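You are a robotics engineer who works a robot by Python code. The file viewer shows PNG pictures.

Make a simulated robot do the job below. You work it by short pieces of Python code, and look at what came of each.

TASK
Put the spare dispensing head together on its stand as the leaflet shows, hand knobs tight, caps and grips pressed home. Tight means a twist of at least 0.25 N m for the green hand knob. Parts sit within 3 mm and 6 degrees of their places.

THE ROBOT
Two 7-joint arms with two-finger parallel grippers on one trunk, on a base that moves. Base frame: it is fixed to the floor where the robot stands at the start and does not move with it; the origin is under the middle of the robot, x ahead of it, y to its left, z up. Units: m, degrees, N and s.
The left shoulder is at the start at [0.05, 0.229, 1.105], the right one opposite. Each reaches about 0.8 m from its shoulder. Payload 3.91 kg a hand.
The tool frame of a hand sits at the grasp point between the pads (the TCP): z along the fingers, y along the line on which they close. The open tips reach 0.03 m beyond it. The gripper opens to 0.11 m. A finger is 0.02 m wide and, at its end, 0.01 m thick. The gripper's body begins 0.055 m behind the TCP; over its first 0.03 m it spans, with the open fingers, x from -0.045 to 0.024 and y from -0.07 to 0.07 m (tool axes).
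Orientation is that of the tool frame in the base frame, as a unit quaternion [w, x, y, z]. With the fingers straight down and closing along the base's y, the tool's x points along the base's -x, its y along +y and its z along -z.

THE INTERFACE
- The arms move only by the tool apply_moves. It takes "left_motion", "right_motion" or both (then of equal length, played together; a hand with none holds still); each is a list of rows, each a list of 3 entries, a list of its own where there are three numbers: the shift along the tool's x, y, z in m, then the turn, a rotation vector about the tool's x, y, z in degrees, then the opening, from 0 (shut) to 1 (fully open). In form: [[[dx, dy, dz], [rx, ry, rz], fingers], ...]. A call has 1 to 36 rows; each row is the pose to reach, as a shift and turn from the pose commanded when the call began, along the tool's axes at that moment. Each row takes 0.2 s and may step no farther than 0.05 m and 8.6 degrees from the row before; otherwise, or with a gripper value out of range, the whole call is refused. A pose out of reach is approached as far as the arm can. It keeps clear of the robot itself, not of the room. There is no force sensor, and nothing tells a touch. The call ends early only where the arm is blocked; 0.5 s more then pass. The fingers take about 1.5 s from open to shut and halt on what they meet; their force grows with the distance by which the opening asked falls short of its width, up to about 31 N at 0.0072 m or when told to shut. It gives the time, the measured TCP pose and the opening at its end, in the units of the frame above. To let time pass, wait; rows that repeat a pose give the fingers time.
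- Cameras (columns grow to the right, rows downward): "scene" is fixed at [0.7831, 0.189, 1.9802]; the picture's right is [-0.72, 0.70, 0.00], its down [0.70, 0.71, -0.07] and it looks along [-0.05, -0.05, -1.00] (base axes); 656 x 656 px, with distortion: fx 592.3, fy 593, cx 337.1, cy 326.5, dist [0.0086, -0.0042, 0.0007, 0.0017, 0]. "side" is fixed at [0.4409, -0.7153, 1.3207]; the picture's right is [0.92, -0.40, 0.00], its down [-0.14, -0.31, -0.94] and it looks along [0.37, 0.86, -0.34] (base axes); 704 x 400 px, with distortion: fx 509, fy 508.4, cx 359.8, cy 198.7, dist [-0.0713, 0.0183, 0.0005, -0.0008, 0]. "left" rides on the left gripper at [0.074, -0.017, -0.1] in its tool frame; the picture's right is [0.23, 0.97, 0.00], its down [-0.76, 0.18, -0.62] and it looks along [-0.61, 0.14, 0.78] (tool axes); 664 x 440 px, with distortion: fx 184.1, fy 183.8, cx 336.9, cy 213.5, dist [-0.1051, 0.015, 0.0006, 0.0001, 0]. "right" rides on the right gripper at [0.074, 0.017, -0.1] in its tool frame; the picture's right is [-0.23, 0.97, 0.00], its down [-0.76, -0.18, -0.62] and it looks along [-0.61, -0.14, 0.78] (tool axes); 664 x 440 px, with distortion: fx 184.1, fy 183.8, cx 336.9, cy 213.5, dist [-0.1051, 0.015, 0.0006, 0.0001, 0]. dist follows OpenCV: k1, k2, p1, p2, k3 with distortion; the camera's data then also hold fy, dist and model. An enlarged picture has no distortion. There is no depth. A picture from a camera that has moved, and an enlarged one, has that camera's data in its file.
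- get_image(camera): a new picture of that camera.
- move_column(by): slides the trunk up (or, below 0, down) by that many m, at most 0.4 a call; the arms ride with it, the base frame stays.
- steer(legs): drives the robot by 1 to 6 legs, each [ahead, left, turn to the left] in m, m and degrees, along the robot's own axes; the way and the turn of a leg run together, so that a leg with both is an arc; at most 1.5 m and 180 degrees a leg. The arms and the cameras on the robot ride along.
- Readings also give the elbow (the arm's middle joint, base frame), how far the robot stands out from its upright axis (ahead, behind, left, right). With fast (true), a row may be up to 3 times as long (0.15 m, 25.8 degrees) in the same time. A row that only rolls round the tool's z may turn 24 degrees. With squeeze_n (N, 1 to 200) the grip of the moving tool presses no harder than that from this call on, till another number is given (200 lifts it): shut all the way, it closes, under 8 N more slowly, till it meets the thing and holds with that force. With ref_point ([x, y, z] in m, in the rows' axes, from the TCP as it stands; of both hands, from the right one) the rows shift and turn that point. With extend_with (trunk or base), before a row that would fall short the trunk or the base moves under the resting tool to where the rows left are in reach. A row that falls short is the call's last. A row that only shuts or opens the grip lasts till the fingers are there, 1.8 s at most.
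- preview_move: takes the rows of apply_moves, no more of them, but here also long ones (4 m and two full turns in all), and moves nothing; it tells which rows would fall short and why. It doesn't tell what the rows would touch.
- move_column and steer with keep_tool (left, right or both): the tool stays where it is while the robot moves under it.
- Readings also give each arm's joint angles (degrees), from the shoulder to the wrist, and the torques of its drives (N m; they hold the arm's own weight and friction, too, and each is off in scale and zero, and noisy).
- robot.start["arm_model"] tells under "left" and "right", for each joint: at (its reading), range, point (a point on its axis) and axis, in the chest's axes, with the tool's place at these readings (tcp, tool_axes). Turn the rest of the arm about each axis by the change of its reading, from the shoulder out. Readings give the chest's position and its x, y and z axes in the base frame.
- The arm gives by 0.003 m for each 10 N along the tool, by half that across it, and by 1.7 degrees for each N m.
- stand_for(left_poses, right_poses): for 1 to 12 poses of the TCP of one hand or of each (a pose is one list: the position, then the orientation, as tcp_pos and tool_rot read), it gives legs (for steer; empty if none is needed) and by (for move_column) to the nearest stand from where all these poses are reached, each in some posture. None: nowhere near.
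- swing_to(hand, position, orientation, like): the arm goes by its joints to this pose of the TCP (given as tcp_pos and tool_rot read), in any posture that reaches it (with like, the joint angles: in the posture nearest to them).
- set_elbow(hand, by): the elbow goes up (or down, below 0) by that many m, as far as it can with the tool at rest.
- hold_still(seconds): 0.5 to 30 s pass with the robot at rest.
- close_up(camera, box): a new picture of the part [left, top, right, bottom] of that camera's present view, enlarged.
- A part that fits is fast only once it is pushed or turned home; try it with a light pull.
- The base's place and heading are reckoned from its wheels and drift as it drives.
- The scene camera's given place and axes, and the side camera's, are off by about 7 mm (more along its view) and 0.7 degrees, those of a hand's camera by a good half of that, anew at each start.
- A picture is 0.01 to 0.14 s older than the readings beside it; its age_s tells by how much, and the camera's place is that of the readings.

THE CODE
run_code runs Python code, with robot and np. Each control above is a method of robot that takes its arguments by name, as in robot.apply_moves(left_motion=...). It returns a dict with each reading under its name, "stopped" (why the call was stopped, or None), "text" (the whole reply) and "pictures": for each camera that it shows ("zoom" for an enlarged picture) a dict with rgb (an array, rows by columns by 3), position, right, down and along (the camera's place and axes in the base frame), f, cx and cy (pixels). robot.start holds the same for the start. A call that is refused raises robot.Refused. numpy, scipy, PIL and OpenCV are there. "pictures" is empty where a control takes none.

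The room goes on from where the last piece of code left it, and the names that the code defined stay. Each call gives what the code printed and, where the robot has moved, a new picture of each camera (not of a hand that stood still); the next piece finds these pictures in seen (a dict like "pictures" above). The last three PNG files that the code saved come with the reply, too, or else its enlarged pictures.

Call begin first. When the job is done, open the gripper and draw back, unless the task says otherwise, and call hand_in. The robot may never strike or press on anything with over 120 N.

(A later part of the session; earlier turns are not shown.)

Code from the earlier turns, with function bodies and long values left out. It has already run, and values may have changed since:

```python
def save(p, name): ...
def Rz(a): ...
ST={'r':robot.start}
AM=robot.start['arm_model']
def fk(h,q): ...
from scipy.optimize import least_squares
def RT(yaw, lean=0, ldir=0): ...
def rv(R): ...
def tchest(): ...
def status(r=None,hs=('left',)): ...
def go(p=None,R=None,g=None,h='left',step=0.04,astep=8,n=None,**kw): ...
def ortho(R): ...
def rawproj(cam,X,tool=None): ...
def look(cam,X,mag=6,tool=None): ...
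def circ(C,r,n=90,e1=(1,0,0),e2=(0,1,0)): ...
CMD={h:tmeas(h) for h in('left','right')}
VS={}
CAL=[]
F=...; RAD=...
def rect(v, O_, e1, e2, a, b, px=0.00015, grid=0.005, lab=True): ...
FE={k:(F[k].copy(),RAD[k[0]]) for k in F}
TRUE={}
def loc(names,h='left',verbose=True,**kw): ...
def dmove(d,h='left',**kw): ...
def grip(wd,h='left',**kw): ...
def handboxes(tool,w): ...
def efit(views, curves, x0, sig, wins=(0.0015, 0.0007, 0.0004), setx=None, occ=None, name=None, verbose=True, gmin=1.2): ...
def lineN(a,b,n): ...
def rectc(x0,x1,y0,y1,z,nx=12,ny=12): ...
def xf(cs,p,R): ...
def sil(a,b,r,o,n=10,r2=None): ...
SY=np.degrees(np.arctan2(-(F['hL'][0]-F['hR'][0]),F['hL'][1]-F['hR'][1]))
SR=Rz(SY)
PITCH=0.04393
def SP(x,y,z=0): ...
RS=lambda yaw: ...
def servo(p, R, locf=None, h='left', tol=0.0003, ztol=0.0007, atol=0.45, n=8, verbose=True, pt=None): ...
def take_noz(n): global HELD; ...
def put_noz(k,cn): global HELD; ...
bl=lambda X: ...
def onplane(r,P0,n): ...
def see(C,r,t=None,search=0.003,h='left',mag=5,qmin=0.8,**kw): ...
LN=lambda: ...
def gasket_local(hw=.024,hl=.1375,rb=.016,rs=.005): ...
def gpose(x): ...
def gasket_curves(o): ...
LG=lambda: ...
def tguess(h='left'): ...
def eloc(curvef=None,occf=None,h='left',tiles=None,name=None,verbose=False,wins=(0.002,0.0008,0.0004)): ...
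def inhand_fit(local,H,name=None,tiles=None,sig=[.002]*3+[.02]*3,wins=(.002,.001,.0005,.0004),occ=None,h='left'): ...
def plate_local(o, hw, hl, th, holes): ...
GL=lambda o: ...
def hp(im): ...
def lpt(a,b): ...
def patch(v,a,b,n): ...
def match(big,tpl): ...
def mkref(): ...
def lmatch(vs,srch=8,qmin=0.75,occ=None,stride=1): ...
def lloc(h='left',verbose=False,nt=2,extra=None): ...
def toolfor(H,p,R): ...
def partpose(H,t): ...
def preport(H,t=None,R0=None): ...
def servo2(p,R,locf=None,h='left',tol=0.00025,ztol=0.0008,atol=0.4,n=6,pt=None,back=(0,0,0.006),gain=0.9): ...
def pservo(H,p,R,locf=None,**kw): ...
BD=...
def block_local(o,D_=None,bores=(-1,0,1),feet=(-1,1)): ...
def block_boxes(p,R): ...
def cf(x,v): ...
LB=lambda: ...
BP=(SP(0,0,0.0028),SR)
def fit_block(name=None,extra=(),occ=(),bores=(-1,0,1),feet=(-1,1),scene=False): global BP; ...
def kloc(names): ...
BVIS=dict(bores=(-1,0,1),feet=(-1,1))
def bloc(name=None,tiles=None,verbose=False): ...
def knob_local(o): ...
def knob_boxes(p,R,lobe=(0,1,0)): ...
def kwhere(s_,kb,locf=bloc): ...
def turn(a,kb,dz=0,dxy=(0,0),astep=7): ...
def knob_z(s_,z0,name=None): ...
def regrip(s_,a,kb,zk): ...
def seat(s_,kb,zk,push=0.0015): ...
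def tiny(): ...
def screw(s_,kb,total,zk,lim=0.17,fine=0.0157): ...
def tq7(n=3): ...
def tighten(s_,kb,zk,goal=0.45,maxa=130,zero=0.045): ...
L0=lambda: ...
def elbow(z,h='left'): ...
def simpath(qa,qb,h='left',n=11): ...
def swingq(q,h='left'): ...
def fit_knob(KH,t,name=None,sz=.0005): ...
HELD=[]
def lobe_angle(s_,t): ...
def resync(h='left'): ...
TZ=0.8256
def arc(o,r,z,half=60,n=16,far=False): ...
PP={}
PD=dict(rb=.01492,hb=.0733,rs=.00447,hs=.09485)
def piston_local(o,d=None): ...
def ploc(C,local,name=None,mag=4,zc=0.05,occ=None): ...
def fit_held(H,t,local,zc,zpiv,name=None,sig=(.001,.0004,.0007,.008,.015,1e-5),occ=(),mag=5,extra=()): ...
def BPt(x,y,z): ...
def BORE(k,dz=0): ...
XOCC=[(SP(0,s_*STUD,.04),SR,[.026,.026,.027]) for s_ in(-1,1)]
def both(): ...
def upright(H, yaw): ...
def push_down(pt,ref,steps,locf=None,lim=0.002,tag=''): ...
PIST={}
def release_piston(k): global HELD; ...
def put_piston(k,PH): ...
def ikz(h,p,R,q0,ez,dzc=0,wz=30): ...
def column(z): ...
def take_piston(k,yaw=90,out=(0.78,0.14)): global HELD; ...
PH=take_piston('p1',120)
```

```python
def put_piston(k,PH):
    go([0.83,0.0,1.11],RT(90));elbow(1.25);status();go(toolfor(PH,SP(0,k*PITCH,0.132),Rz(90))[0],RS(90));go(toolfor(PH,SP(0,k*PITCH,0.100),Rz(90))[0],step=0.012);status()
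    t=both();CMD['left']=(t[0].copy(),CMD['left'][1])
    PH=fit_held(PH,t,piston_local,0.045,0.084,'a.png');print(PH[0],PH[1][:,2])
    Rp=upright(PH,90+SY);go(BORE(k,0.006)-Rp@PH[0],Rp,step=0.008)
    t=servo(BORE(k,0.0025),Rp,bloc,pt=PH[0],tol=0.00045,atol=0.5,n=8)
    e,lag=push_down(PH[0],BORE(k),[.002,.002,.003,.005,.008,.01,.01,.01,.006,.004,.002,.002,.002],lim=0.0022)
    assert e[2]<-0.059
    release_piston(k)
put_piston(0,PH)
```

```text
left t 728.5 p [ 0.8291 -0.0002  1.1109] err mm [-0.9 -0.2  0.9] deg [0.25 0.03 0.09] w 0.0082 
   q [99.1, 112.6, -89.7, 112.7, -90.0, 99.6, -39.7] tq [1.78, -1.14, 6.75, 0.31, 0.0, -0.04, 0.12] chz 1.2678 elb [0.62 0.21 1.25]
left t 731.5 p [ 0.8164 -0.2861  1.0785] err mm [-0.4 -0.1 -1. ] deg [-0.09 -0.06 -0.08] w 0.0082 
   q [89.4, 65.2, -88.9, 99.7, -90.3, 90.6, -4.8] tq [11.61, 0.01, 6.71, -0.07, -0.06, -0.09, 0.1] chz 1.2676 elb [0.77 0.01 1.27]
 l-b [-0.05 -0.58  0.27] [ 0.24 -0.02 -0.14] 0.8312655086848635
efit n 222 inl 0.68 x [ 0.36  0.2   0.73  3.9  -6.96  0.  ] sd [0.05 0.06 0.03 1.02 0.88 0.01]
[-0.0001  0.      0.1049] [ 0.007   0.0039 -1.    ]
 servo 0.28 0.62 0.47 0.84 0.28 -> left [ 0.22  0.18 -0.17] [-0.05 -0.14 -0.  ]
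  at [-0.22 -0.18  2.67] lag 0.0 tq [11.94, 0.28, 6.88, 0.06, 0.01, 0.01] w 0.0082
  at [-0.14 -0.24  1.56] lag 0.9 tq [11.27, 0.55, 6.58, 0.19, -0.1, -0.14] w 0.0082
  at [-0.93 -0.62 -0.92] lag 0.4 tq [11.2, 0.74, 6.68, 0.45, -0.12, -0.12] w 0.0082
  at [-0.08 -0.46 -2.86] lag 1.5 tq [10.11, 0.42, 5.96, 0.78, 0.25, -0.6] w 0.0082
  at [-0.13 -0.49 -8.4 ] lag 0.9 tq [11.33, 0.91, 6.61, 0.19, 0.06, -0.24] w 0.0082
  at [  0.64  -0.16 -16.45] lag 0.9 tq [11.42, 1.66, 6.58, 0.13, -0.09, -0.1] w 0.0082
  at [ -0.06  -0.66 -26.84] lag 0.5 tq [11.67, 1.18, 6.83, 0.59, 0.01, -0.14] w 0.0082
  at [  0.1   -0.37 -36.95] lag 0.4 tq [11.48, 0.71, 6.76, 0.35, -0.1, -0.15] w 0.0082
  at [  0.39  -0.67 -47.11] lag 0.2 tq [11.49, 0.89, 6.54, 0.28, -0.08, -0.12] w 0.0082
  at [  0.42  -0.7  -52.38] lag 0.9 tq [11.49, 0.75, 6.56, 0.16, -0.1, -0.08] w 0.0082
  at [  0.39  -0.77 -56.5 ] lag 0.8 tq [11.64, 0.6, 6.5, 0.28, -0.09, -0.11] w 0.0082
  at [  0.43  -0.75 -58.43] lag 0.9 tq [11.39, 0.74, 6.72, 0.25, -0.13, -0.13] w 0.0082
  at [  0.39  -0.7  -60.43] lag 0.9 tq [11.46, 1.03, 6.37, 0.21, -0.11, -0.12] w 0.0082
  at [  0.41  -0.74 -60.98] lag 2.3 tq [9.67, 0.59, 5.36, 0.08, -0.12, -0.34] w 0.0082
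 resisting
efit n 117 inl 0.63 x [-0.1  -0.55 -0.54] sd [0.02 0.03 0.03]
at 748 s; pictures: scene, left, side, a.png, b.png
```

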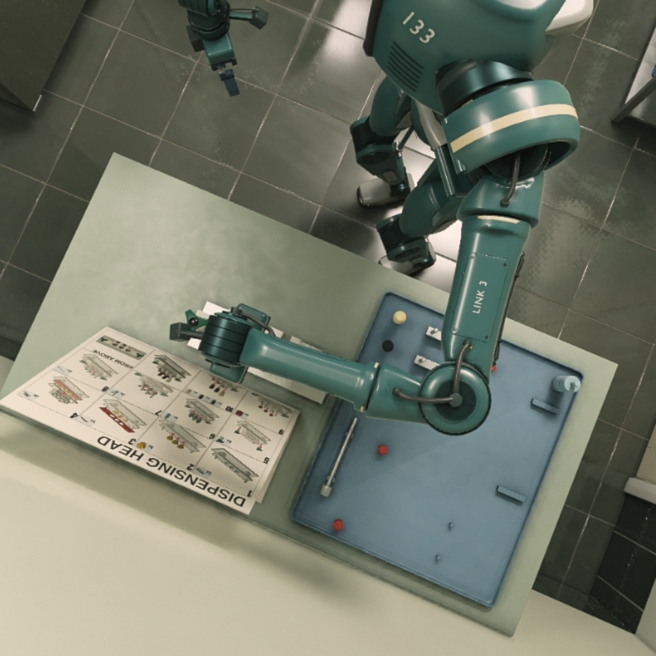

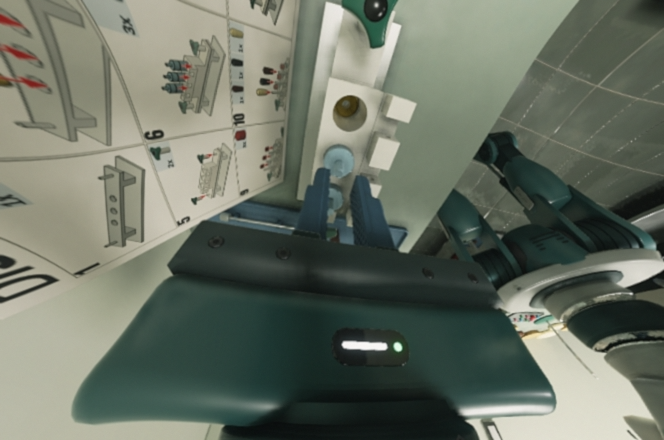

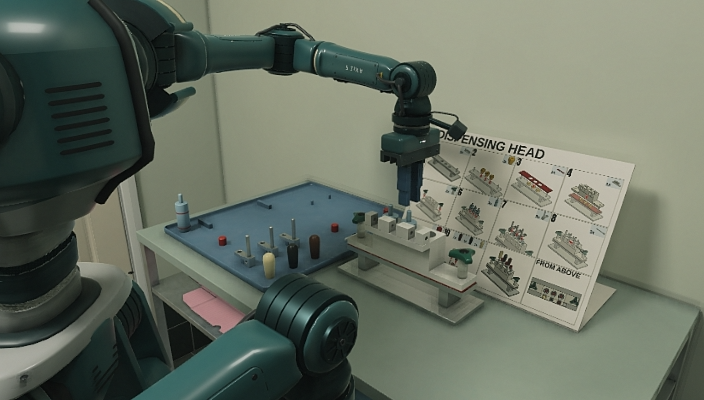

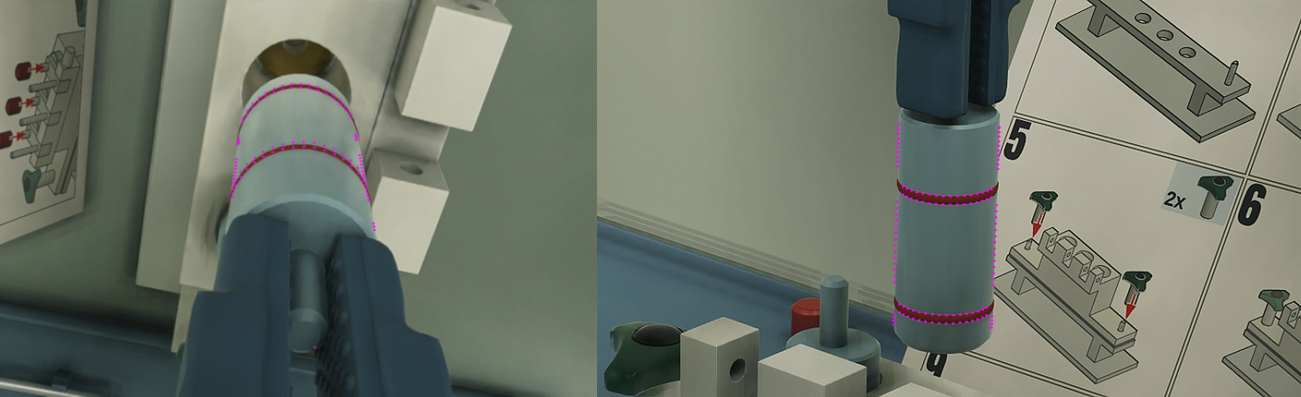

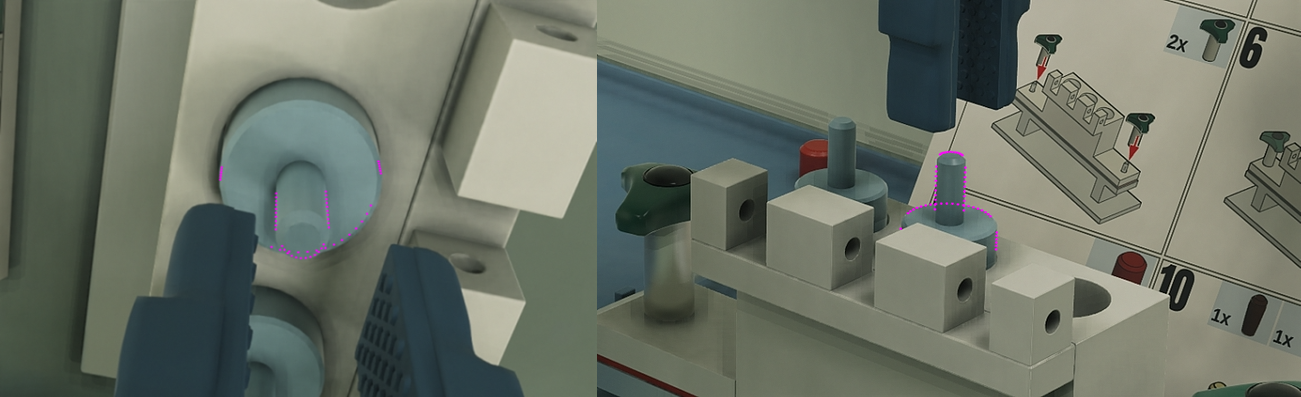

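```python
dmove([0,0,0.03]);go([0.82,-0.05,1.06]);go([0.79,0.16,0.98],RT(120));elbow(1.42);go([0.72,0.23,0.968],step=0.02);elbow(1.45);status()
PH=take_piston('p2',120,out=(0.76,0.19));status();tiny()
```

```text
left t 756.1 p [0.7198 0.2303 0.9687] err mm [-0.2  0.3  0.7] deg [-0.17  0.15 -0.31] w 0.0189 
   q [28.4, 130.9, -107.5, 106.9, -37.8, 24.5, -76.6] tq [-2.37, 10.04, 1.39, -2.35, 0.0, -0.13, 0.09] chz 1.2629 elb [0.59 0.18 1.42]
left t 757.4 p [0.638  0.2623 0.9655] err mm [-1.  -1.3  1.1] deg [-0.25  0.06 -0.31] w 0.0239 
   q [37.7, 138.8, -123.0, 111.8, -40.1, 20.6, -86.7] tq [-5.38, 8.02, 1.74, -1.94, -0.05, 0.06, 0.12] chz 1.2628 elb [0.54 0.2  1.43]
WARN loc {'n': 157, 'inl': 0.535031847133758, 'sd': array([0.0001, 0.0001, 0.0002, 0.0008, 0.0008, 0.0013])} [-0.0001 -0.001  -0.001  -0.0031 -0.0025  0.    ]
{'n': 157, 'inl': 0.535031847133758, 'sd': array([0.0001, 0.0001, 0.0002, 0.0008, 0.0008, 0.0013])}
WARN loc {'n': 159, 'inl': 0.5534591194968553, 'sd': array([0.0001, 0.0001, 0.0002, 0.0008, 0.0008, 0.0013])} [ 0.0002 -0.0016 -0.0029 -0.0019 -0.0015 -0.0001]
 servo 1.80 0.89 0.76 -> left [-0.76  0.08  0.64] [-0.11 -0.15 -0.3 ]
 servo 1.13/0.42 0.76/0.41 0.08/0.54 0.81/0.35 0.36/0.35 -> left [ 0.18 -0.31 -0.38] [0.14 0.01 0.32]
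{'n': 135, 'inl': 0.6, 'sd': array([0.0001, 0.0001, 0.0002, 0.0008, 0.0008, 0.0013])}
w 0.0081
[0.0001 0.0001 0.1052]
left t 771.4 p [0.8219 0.0791 1.083 ] err mm [ 1.9 -0.9  3. ] deg [-0.19 -0.05 -0.34] w 0.0081 
   q [7.3, 140.1, -65.1, 110.4, -35.8, 40.8, -51.1] tq [2.96, 10.58, 2.15, -2.61, 0.01, -0.15, 0.06] chz 1.2628 elb [0.61 0.1  1.49]
at 771 s; pictures: scene, left, side, z.png
```

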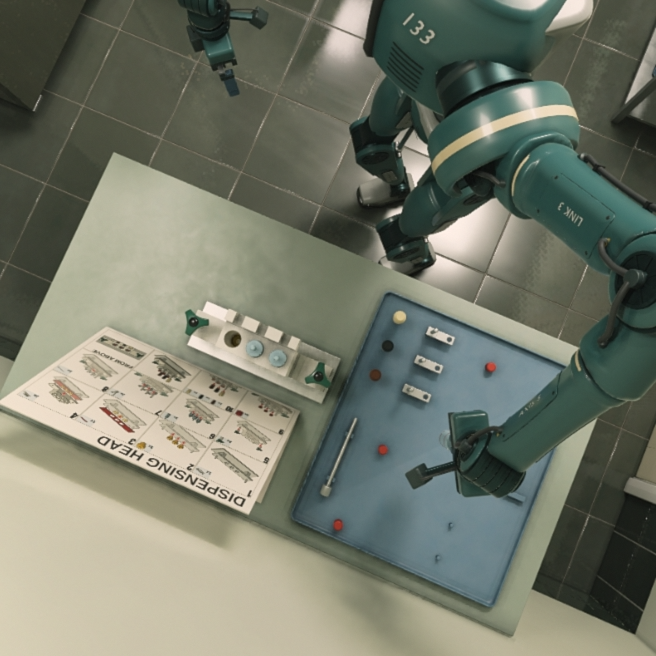

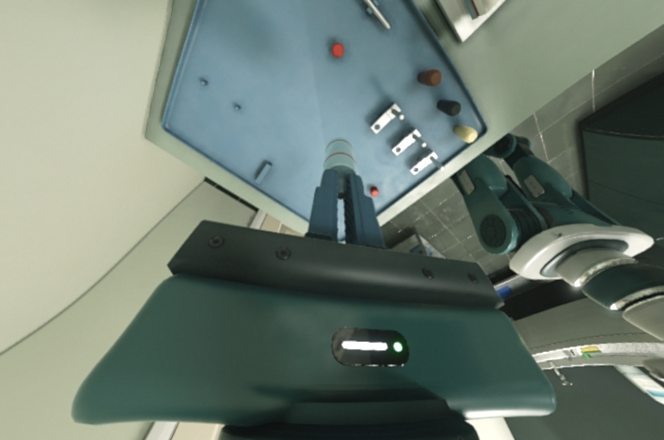

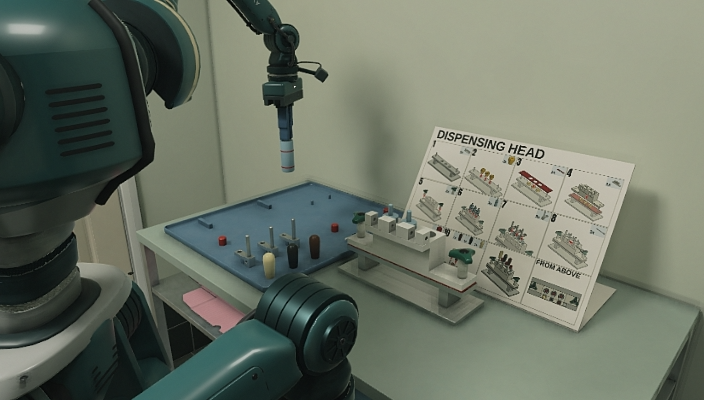

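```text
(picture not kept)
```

```python
k=-1
go([0.83,0.0,1.11],RT(90));elbow(1.25);go(toolfor(PH,SP(0,k*PITCH,0.132),Rz(90))[0],RS(90));go(toolfor(PH,SP(0,k*PITCH,0.100),Rz(90))[0],step=0.012);status()
both();t=lloc();CMD['left']=(t[0].copy(),CMD['left'][1])
PH=fit_held(PH,t,piston_local,0.045,0.084,'a.png');print(PH[0],PH[1][:,2])
Rp=upright(PH,90+SY);go(BORE(k,0.006)-Rp@PH[0],Rp,step=0.008)
t=servo(BORE(k,0.0025),Rp,lloc,pt=PH[0],tol=0.00045,atol=0.5,n=8)
e,lag=push_down(PH[0],BORE(k),[.002,.002,.003,.005,.008,.01,.01,.01,.006,.004,.002,.002,.002],lloc,lim=0.0022)
assert e[2]<-0.059
release_piston(k)
```

```text
left t 778.7 p [ 0.8168 -0.3327  1.0829] err mm [-0.6 -2.8  2.4] deg [ 0.25  0.03 -0.02] w 0.0081 
   q [94.6, 56.6, -94.4, 91.9, -87.5, 89.7, -4.0] tq [13.07, 0.32, 6.59, 0.13, -0.08, -0.06, 0.13] chz 1.2609 elb [ 0.77 -0.04  1.28]
 l-b [-0.11 -0.3   0.2 ] [ 0.05 -0.   -0.08] 0.8805031446540881
efit n 222 inl 0.79 x [ 0.19  0.05  0.3  -0.21 -3.13 -0.  ] sd [0.04 0.06 0.02 1.05 0.77 0.01]
[0.0001 0.0002 0.1055] [ 0.0031 -0.0002 -1.    ]
 servo 1.57 0.48 0.42 -> left [ 0.27  0.32 -0.41] [-0.    0.19 -0.07]
  at [-0.28 -0.33  2.92] lag 0.0 tq [12.42, -0.05, 6.53, 0.12, -0.18, -0.15] w 0.008
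  at [-0.1  -0.21  0.54] lag -0.4 tq [12.74, -0.26, 6.74, -0.05, -0.12, -0.12] w 0.008
  at [-0.1  -0.25 -1.42] lag -0.3 tq [12.72, -0.43, 6.85, -0.23, -0.12, -0.12] w 0.008
  at [ 0.03 -0.33 -4.64] lag -0.6 tq [12.61, -0.22, 6.68, -0.29, -0.11, -0.11] w 0.008
  at [ 0.05 -0.54 -8.68] lag 0.4 tq [12.65, -0.14, 6.59, -0.16, -0.11, -0.12] w 0.008
  at [  0.57  -0.25 -16.71] lag 0.4 tq [12.85, -0.21, 6.77, 0.13, -0.17, -0.14] w 0.008
  at [  0.57  -0.26 -27.24] lag -0.2 tq [12.71, 0.06, 6.89, -0.18, -0.13, -0.12] w 0.008
  at [  0.59  -0.   -37.05] lag 0.0 tq [12.86, 0.28, 6.65, -0.15, -0.09, -0.11] w 0.008
  at [ -0.06  -0.56 -47.18] lag -0.1 tq [13.05, 1.01, 6.89, 0.47, -0.05, -0.23] w 0.008
  at [  0.36  -0.53 -52.98] lag 0.1 tq [12.85, 0.52, 6.62, -0.16, -0.06, -0.08] w 0.008
  at [  0.41  -0.45 -56.97] lag 0.1 tq [13.04, 0.4, 6.28, -0.17, -0.12, -0.13] w 0.008
  at [  0.42  -0.45 -59.08] lag 0.0 tq [12.73, 0.15, 6.7, -0.03, -0.13, -0.11] w 0.008
  at [  0.39  -0.44 -60.94] lag 0.1 tq [12.55, 0.37, 6.12, 0.12, -0.1, -0.1] w 0.008
  at [  0.38  -0.45 -60.94] lag 2.1 tq [10.59, 0.11, 5.33, -0.03, -0.16, -0.37] w 0.008
efit n 119 inl 0.64 x [ 0.32 -0.58 -0.31] sd [0.02 0.03 0.03]
at 793 s; pictures: scene, left, side, a.png, b.png
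```

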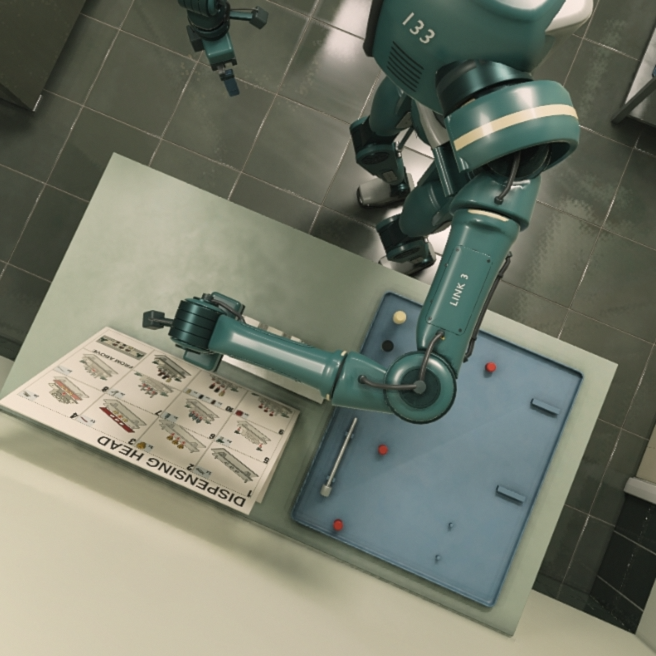

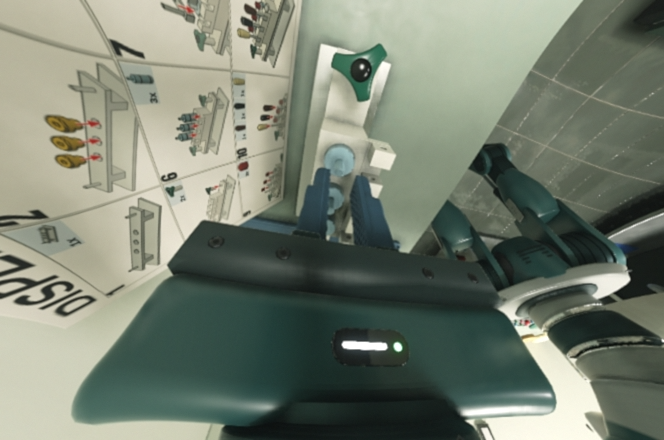

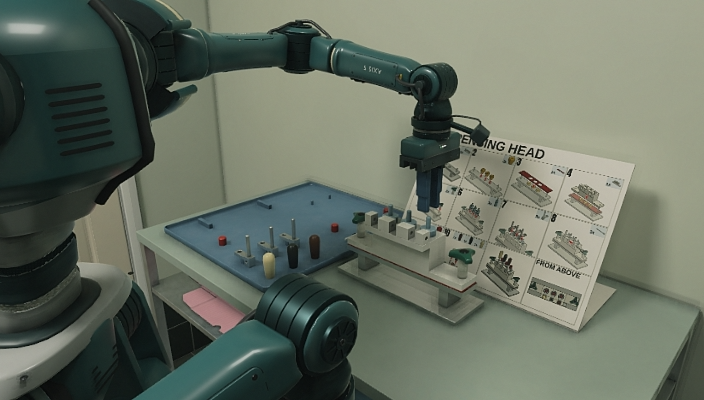

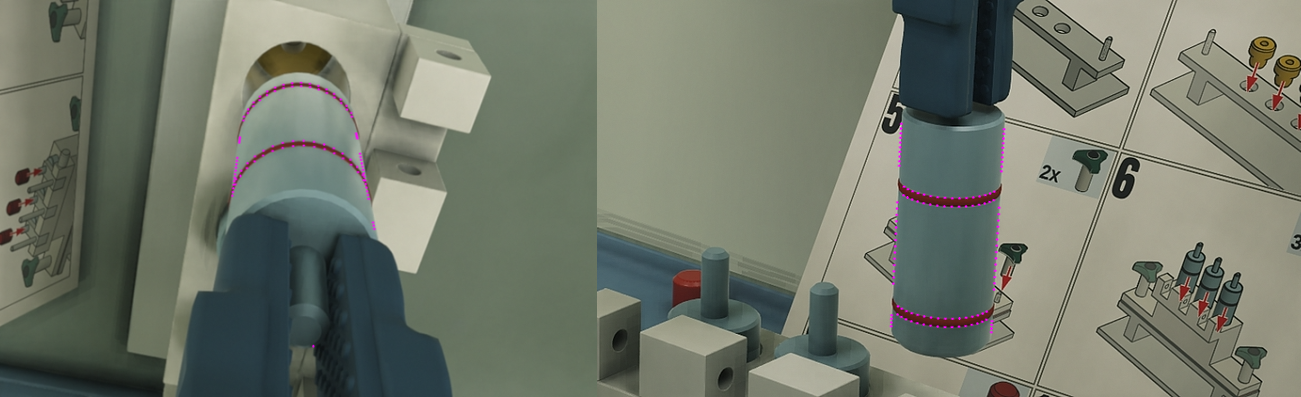

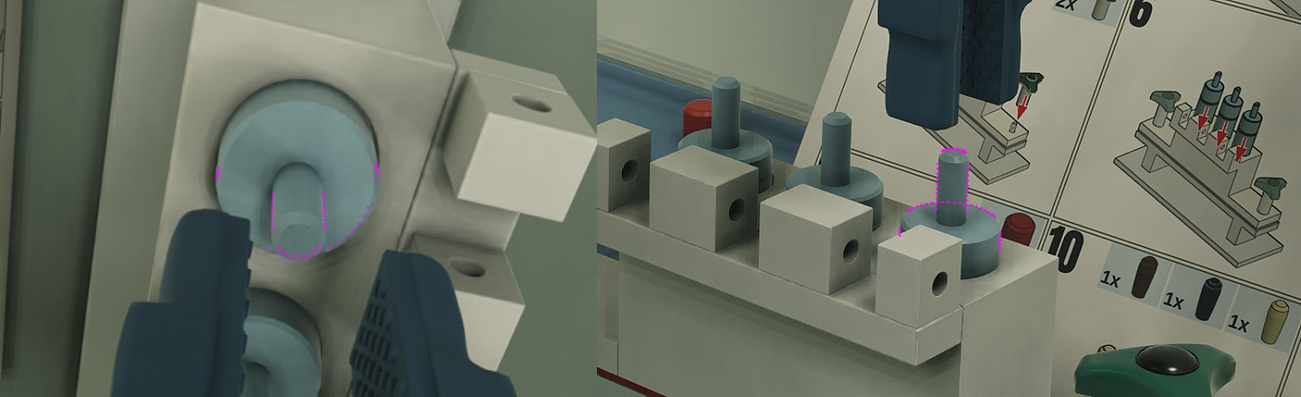

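```python
dmove([0,0,0.03]);go([0.80,-0.10,1.06]);go([0.80,0.02,0.97],RT(30));status()
FE['l2']=(F['l2'],RAD['l']);t=loc(['l0','l1','l2'])
vh=look('left',[0.768,0.015,0.845],5,t);save(vh.img,'c.png')
LY=90+np.degrees(np.arctan2(F['l2'][1]-F['l0'][1],F['l2'][0]-F['l0'][0]));print(LY);LR=Rz(LY)
LO2=np.r_[(F['l2']-LR@[0.036,0,0])[:2],TZ];print(LO2)
save(rect(VS[0],LO2+[0,0,0.020],LR[:,0],LR[:,1],(-.015,.05),(-.015,.015),0.0001),'a.png')
LO0=np.r_[(F['l0']-LR@[0.036,0,0])[:2],TZ]
vd=look('side',LO0+[0,0.01,0.02]);save(rect(vd,LO0+LR@[0,0.0078,0],LR[:,0],[0,0,1],(-.02,.055),(-.005,.035),0.0001),'b.png')
```

```text
left t 797.4 p [0.8003 0.0201 0.9719] err mm [0.3 0.1 1.9] deg [-0.23 -0.01 -0.19] w 0.019 
   q [83.9, 116.4, -105.5, 115.7, -96.8, 69.8, -99.9] tq [0.29, 1.14, 5.85, 0.32, 0.07, 0.02, 0.13] chz 1.26 elb [0.61 0.23 1.27]
locate n 3 cost 1.4 d [0.07 0.01 0.58] [ 0.    0.07 -0.04]
90.85146167376878
[ 0.7688 -0.      0.8256]
at 797 s; pictures: scene, left, side, c.png, a.png, b.png
```

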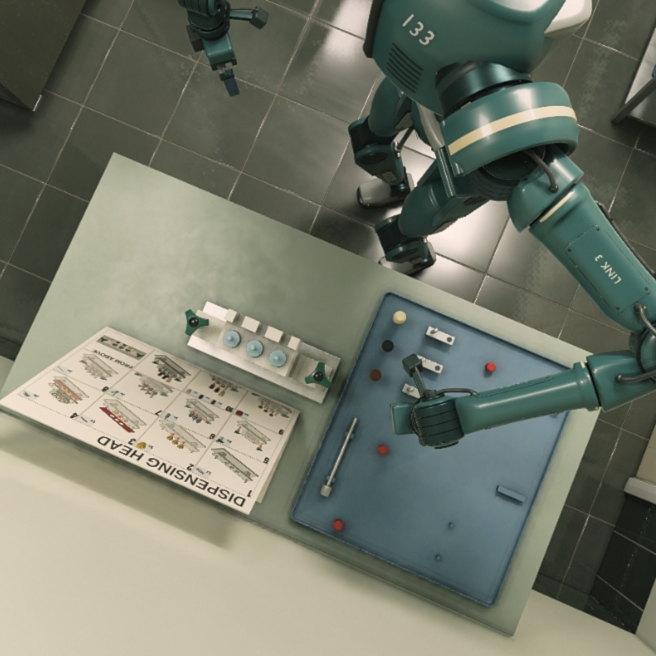

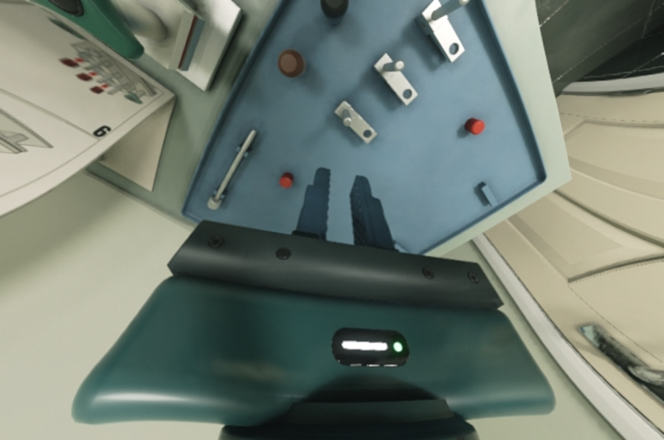

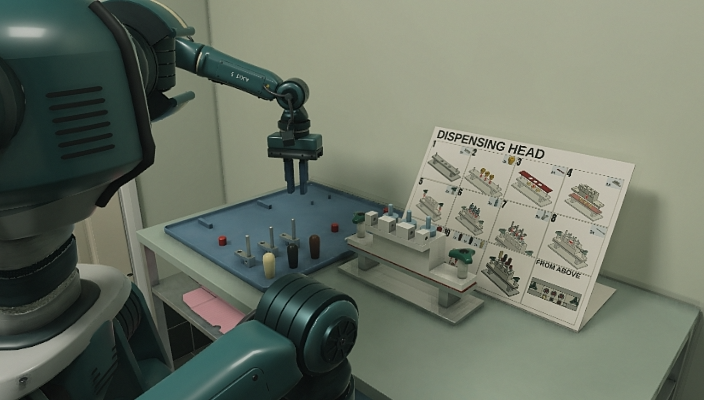

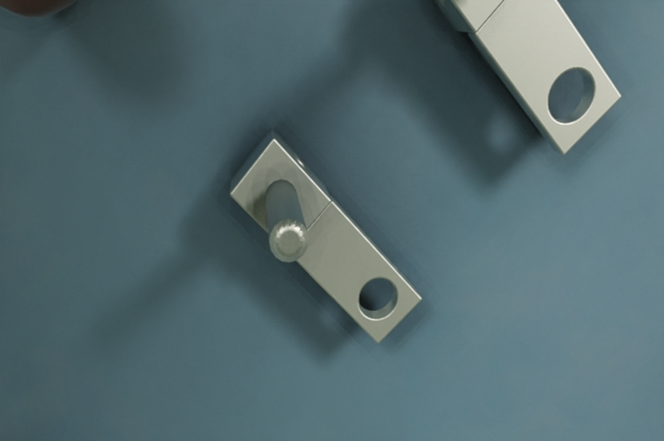

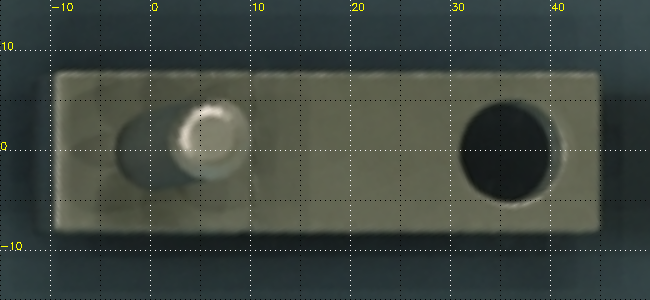

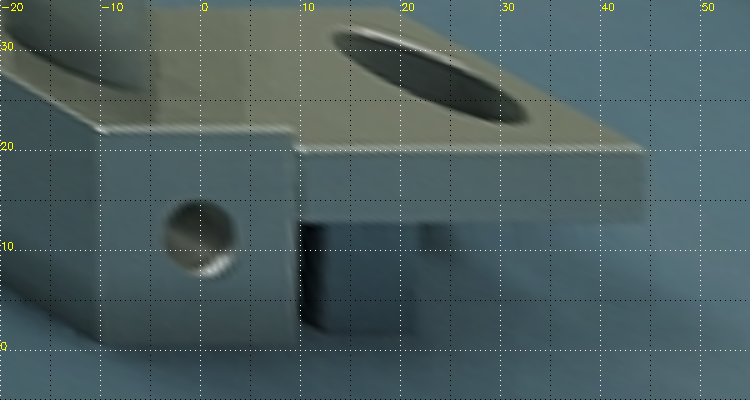

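```python
LD=dict(hx=.010,hy=.008,hz=.022,ax=.045,a1=.020,a0=.013,cx=.036,cr=.0052,pz=.011,pr=.0036,rr=.00385,rz=.0695)
def lever_local(o,d=None):
    d=d or LD;hx,hy,hz,ax,a1,a0=[d[k] for k in('hx','hy','hz','ax','a1','a0')]
    cs=rectc(-hx,hx,-hy,hy,hz,8,6)+[lineN((hx,s_*hy,a1),(ax,s_*hy,a1),14) for s_ in(-1,1)]+[lineN((ax,-hy,a1),(ax,hy,a1),6),circ((d['cx'],0,a1),d['cr'],24)]
    cs+=sil((0,0,hz+.002),(0,0,d['rz']-.002),d['rr'],o,14)
    if abs(o[1])>0.02:
        y=np.sign(o[1])*hy
        cs+=[lineN((-hx,y,0),(hx,y,0),8),lineN((hx,y,a0),(ax,y,a0),14),lineN((-hx,y,0),(-hx,y,hz),7),lineN((hx,y,0),(hx,y,a0),5),lineN((ax,y,a0),(ax,y,a1),3),circ((0,y,d['pz']),d['pr'],16,(1,0,0),(0,0,1))]
    if o[0]<-0.02:
        cs+=[lineN((-hx,-hy,0),(-hx,hy,0),6),lineN((-hx,-np.sign(o[1])*hy,0),(-hx,-np.sign(o[1])*hy,hz),7)]
    return cs
def lever_boxes(p,R):
    return [(p+R@np.array(c),R,hf) for c,hf in[((0,0,.011),(.0097,.0077,.0107)),((0,0,.046),(.0033,.0033,.0235))]]
LEV={}
for i in range(3): LEV[i]=(np.r_[(F['l%d'%i]-LR@[0.036,0,0])[:2],TZ],LR)
keys=list(LD)
vs=[VS[0],look('side',LEV[1][0]+[0,0.01,0.03]),vh]+[v for i in(0,1,5,7) for v in CAL[i]['views']]
ol={(id(v),i):(v.pose()[0]-LEV[i][0])@LR for v in vs for i in range(3)}
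def cf(x,v):
    d=dict(zip(keys,x));cs=[]
    for i in range(3): cs+=xf(lever_local(ol[id(v),i],d),LEV[i][0]+LR@[0.036-d['cx'],0,0],LR)
    return cs
x=efit(vs,cf,[LD[k] for k in keys],[.0006]*len(keys),wins=(.0008,.0005,.0004),occ=lambda x,v:sum([lever_boxes(*LEV[i]) for i in range(3)],[])+(handboxes(v.tool,.11) if v.cam=='left' and v is not vh else []),name='a.png')
print(dict(zip(keys,np.round(x*1e3,2))))
```

```text
efit n 4082 inl 0.65 x [ 9.81  7.89 21.96 44.67 19.96 12.62 35.86  5.13 11.58  3.19  3.86 69.5 ] sd [0.01 0.   0.02 0.01 0.01 0.03 0.01 0.   0.03 0.02 0.01 0.6 ]
{'hx': np.float64(9.81), 'hy': np.float64(7.89), 'hz': np.float64(21.96), 'ax': np.float64(44.67), 'a1': np.float64(19.96), 'a0': np.float64(12.62), 'cx': np.float64(35.86), 'cr': np.float64(5.13), 'pz': np.float64(11.58), 'pr': np.float64(3.19), 'rr': np.float64(3.86), 'rz': np.float64(69.5)}
at 797 s; pictures: a.png
```

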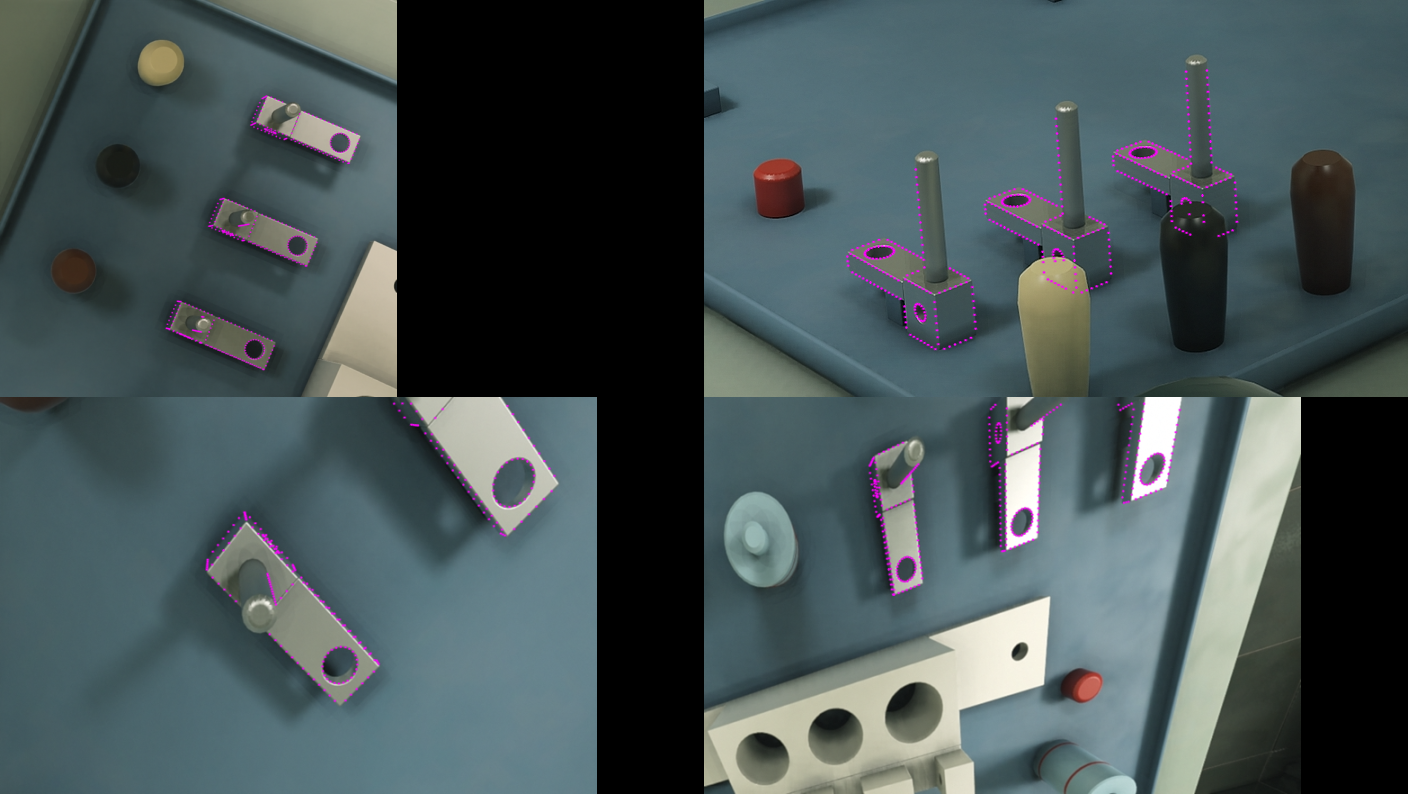

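```python
LD.update(hx=.0099,hy=.00795,ax=.0448,a0=.0128,cx=.03586,cr=.00515,pz=.0111,pr=.0035,rr=.00386)
for i in range(3): LEV[i]=(np.r_[(F['l%d'%i]-LR@[LD['cx'],0,0])[:2],TZ],LR)
ONTRAY=[0,1,2]
def levloc(i,name=None):
    t0=tguess();q,_=rawproj('left',LEV[i][0]+LR@[.015,0,0.02],t0);bw,bh=664/4,440/4;x0=np.clip(q[0,0]-bw/2,0,664-bw);y0=np.clip(q[0,1]-bh/2,0,440-bh)
    return eloc(lambda o:sum([xf(lever_local((o-LEV[j][0])@LR),*LEV[j]) for j in ONTRAY],[]),lambda:sum([lever_boxes(*LEV[j]) for j in ONTRAY],[]),tiles=[[x0,y0,x0+bw,y0+bh]],name=name)
def take_lever(i,out=(0.80,0.04)):
    global HELD
    C=LEV[i][0];R=RT(LY+90);G=C+[0,0,0.029+0.03];L=lambda:levloc(i)
    go(G+[0,0,0.06],R,g=0.022/.11,step=0.02);status();t=L();print(ST['efit']);CMD['left']=(t[0].copy(),CMD['left'][1]);assert ST['efit']['inl']>0.45
    go(G+[0,0,0.05],R,check=False);servo(G+[0,0,0.05],R,L,tol=0.0008,ztol=.0015,n=3)
    dmove([0,0,-0.05],step=0.01);tg=servo2(G,R,L,tol=0.0004,ztol=0.001,n=5,back=(0,0,.004));print(ST['efit']);assert ST['efit']['inl']>0.45
    w=grip(0,squeeze_n=7);w=grip(0,squeeze_n=200);print('w',w);assert 0.005<w<0.009
    H=(tg[1].T@(C-tg[0]),tg[1].T@LR);H=(H[0]*[1,0,1]+[0,0.00015,0],H[1]);print(H[0])
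    dmove([0,0,0.02],step=0.006);dmove([0,0,0.06],step=0.02);ONTRAY.remove(i);go([out[0],out[1],1.0]);HELD=[([0,-0.0175,.048],[.009,.029,.012])]
    return H
go([0.79,0.02,0.96],RT(180))
LH=take_lever(2);print(LH)
def lever_over(k,H):
    go([0.80,-0.03,1.07],RT(90));elbow(1.25);go(*toolfor(H,BPt(-BD['px'],k*PITCH,0.07+0.07),SR));go(*toolfor(H,BPt(-BD['px'],k*PITCH,0.07+0.04),SR),step=0.015);status()
    both();t=lloc();CMD['left']=(t[0].copy(),CMD['left'][1]);p0=partpose(H,t)
    H=fit_held(H,t,lever_local,0.012,0.045,'a.png',sig=(.001,.0004,.001,.006,.015,.03),occ=lever_boxes(*p0));print(np.round(rv(SR.T@partpose(H,t)[1]),2));return H
LH=lever_over(1,LH)
```

```text
left t 802.3 p [ 0.768  -0.0007  0.9463] err mm [-0.8 -0.8  1.7] deg [ 0.13  0.09 -0.28] w 0.0216 
   q [91.3, 116.0, -116.8, 121.1, -104.4, 68.8, 58.6] tq [0.69, 0.25, 5.34, 1.17, 0.03, -0.09, 0.03] chz 1.2627 elb [0.61 0.22 1.25]
{'n': 187, 'inl': 0.6042780748663101, 'sd': array([0.0001, 0.0001, 0.0001, 0.0009, 0.0012, 0.0005])}
 servo 1.30 1.05 0.78 -> left [ 0.21 -0.75 -0.48] [-0.09 -0.13  0.21]
 servo 1.84/0.42 1.93/0.36 0.39/0.36 -> left [0.37 0.11 0.27] [-0.18 -0.22 -0.22]
{'n': 147, 'inl': 0.6666666666666666, 'sd': array([0.0001, 0.    , 0.0001, 0.0008, 0.0012, 0.0005])}
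w 0.0078
[0.0006 0.0001 0.0587]
(array([0.0006, 0.0001, 0.0587]), array([[ 0.0039, -1.    , -0.0038],
       [-1.    , -0.0039, -0.0033],
       [ 0.0033,  0.0038, -1.    ]]))
left t 820.1 p [ 0.7807 -0.2412  1.045 ] err mm [ 0.9  0.7 -1.6] deg [ 0.29 -0.16  0.11] w 0.0078 
   q [89.3, 74.0, -95.1, 112.9, -92.7, 85.2, 0.2] tq [9.21, 1.01, 6.33, 0.73, -0.14, -0.09, 0.14] chz 1.266 elb [0.75 0.06 1.26]
 l-b [-0.06 -0.12  0.27] [ 0.02 -0.03 -0.  ] 0.9176954732510288
efit n 249 inl 0.80 x [ 0.47 -0.08 -0.24 -2.65 -1.29 -2.26] sd [0.08 0.04 0.04 1.16 2.26 0.98]
[0.39 0.04 0.25]
at 820 s; pictures: scene, left, side, a.png
```

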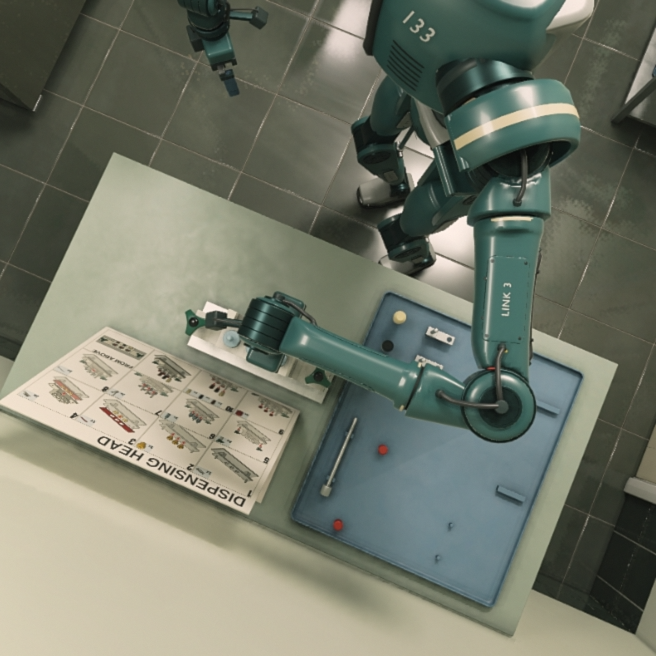

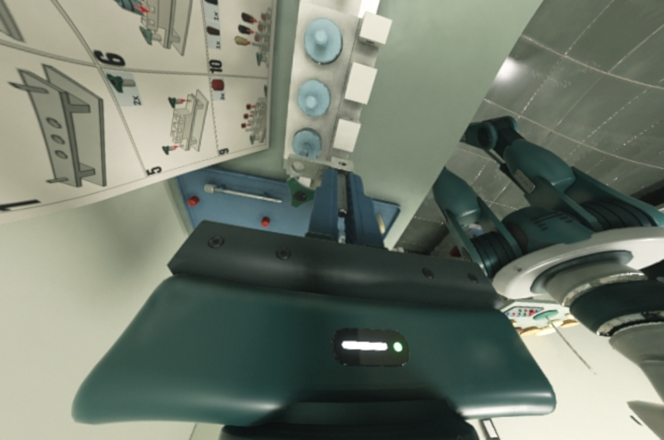

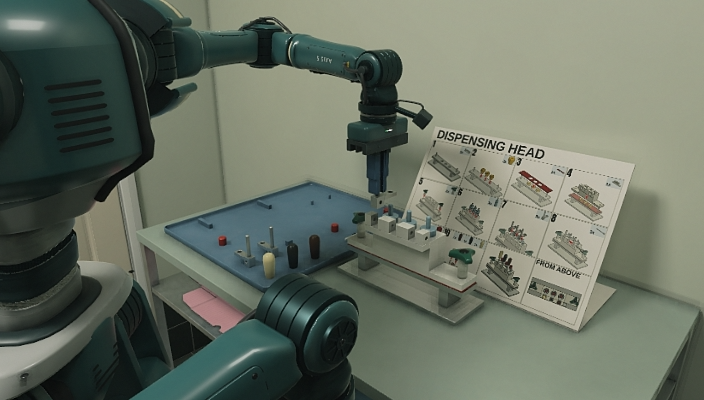

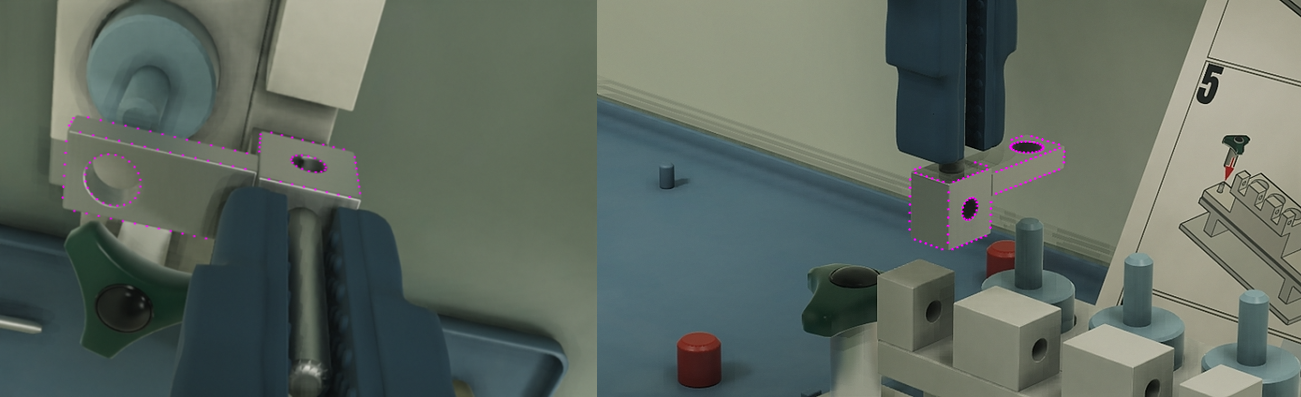

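```python
def mloc():
    t1=lloc();t2=bloc()
    if ST['efit']['inl']<0.6 or ST['efit']['n']<80 or np.linalg.norm(t1[0]-t2[0])>0.001: t=t1
    else: t=((t1[0]+t2[0])/2,ortho(t1[1]+t2[1]))
    TRUE['left']=t;return t
def insert(pt,ref,R,h0,first,rest,tol=0.0003,locf=None,tries=5,lim=0.0016,atol=0.5):
    locf=locf or mloc
    for i in range(tries):
        servo(ref+[0,0,h0],R,locf,pt=pt,tol=tol,atol=atol,n=8)
        e,lag=push_down(pt,ref,first,locf,lim=lim)
        if lag<=lim and e[2]<h0-sum(first)+0.0018: return push_down(pt,ref,rest,locf,lim=0.002)
        dmove([0,0,h0-e[2]+lag+0.001],check=False)
    raise RuntimeError('no entry')
def put_lever(k,H):
    ref=BPt(-BD['px'],k*PITCH,BD['ht']);Rw=Rz(SY);p,R=toolfor(H,ref+[0,0,0.027],Rw);go(p,R,step=0.006)
    e,lag=insert(H[0],ref,R,0.0235,[.002,.002,.002],[.005,.005,.004,.002,.0015,.001])
    return e,lag
e,lag=put_lever(1,LH)
save(look('side',BPt(-.03,PITCH,.09)).img,'a.png');save(look('left',BPt(-.02,PITCH,.09),5,TRUE['left']).img,'b.png')
```

```text
servo 0.99 0.23 -> left [-0.12 -0.2  -0.25] [-0.09  0.02  0.06]
  at [ 0.13  0.21 23.75] lag 0.0 tq [9.41, 0.29, 6.42, 0.31, -0.14, -0.09] w 0.0078
  at [ 0.39  0.14 21.39] lag -0.4 tq [9.3, 0.2, 6.33, 0.24, -0.1, -0.11] w 0.0078
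  at [ 0.42  0.12 19.9 ] lag 0.2 tq [9.22, 0.56, 6.4, 0.2, -0.17, -0.15] w 0.0078
  at [ 0.56  0.27 17.56] lag -0.2 tq [9.08, 0.36, 6.27, 0.11, -0.13, -0.1] w 0.0078
  at [ 0.59  0.26 17.53] lag 0.0 tq [9.08, 0.36, 6.27, 0.11, -0.13, -0.1] w 0.0078
  at [ 0.38  0.42 11.82] lag -0.7 tq [9.42, 0.65, 6.55, 0.07, -0.13, 0.0] w 0.0078
  at [0.32 0.39 7.07] lag -0.5 tq [9.2, 0.52, 6.32, 0.29, -0.15, -0.13] w 0.0078
  at [0.29 0.41 2.74] lag -0.8 tq [9.26, 0.83, 6.37, 0.31, -0.14, -0.13] w 0.0078
  at [0.37 0.33 1.24] lag -0.3 tq [9.26, 0.82, 6.36, 0.32, -0.16, -0.15] w 0.0078
  at [0.37 0.18 0.12] lag 0.1 tq [8.72, 0.7, 5.75, 0.26, -0.08, -0.08] w 0.0078
  at [0.35 0.2  0.11] lag 1.1 tq [8.12, 0.45, 5.59, 0.21, -0.15, -0.28] w 0.0078
at 826 s; pictures: scene, left, side, a.png, b.png
```

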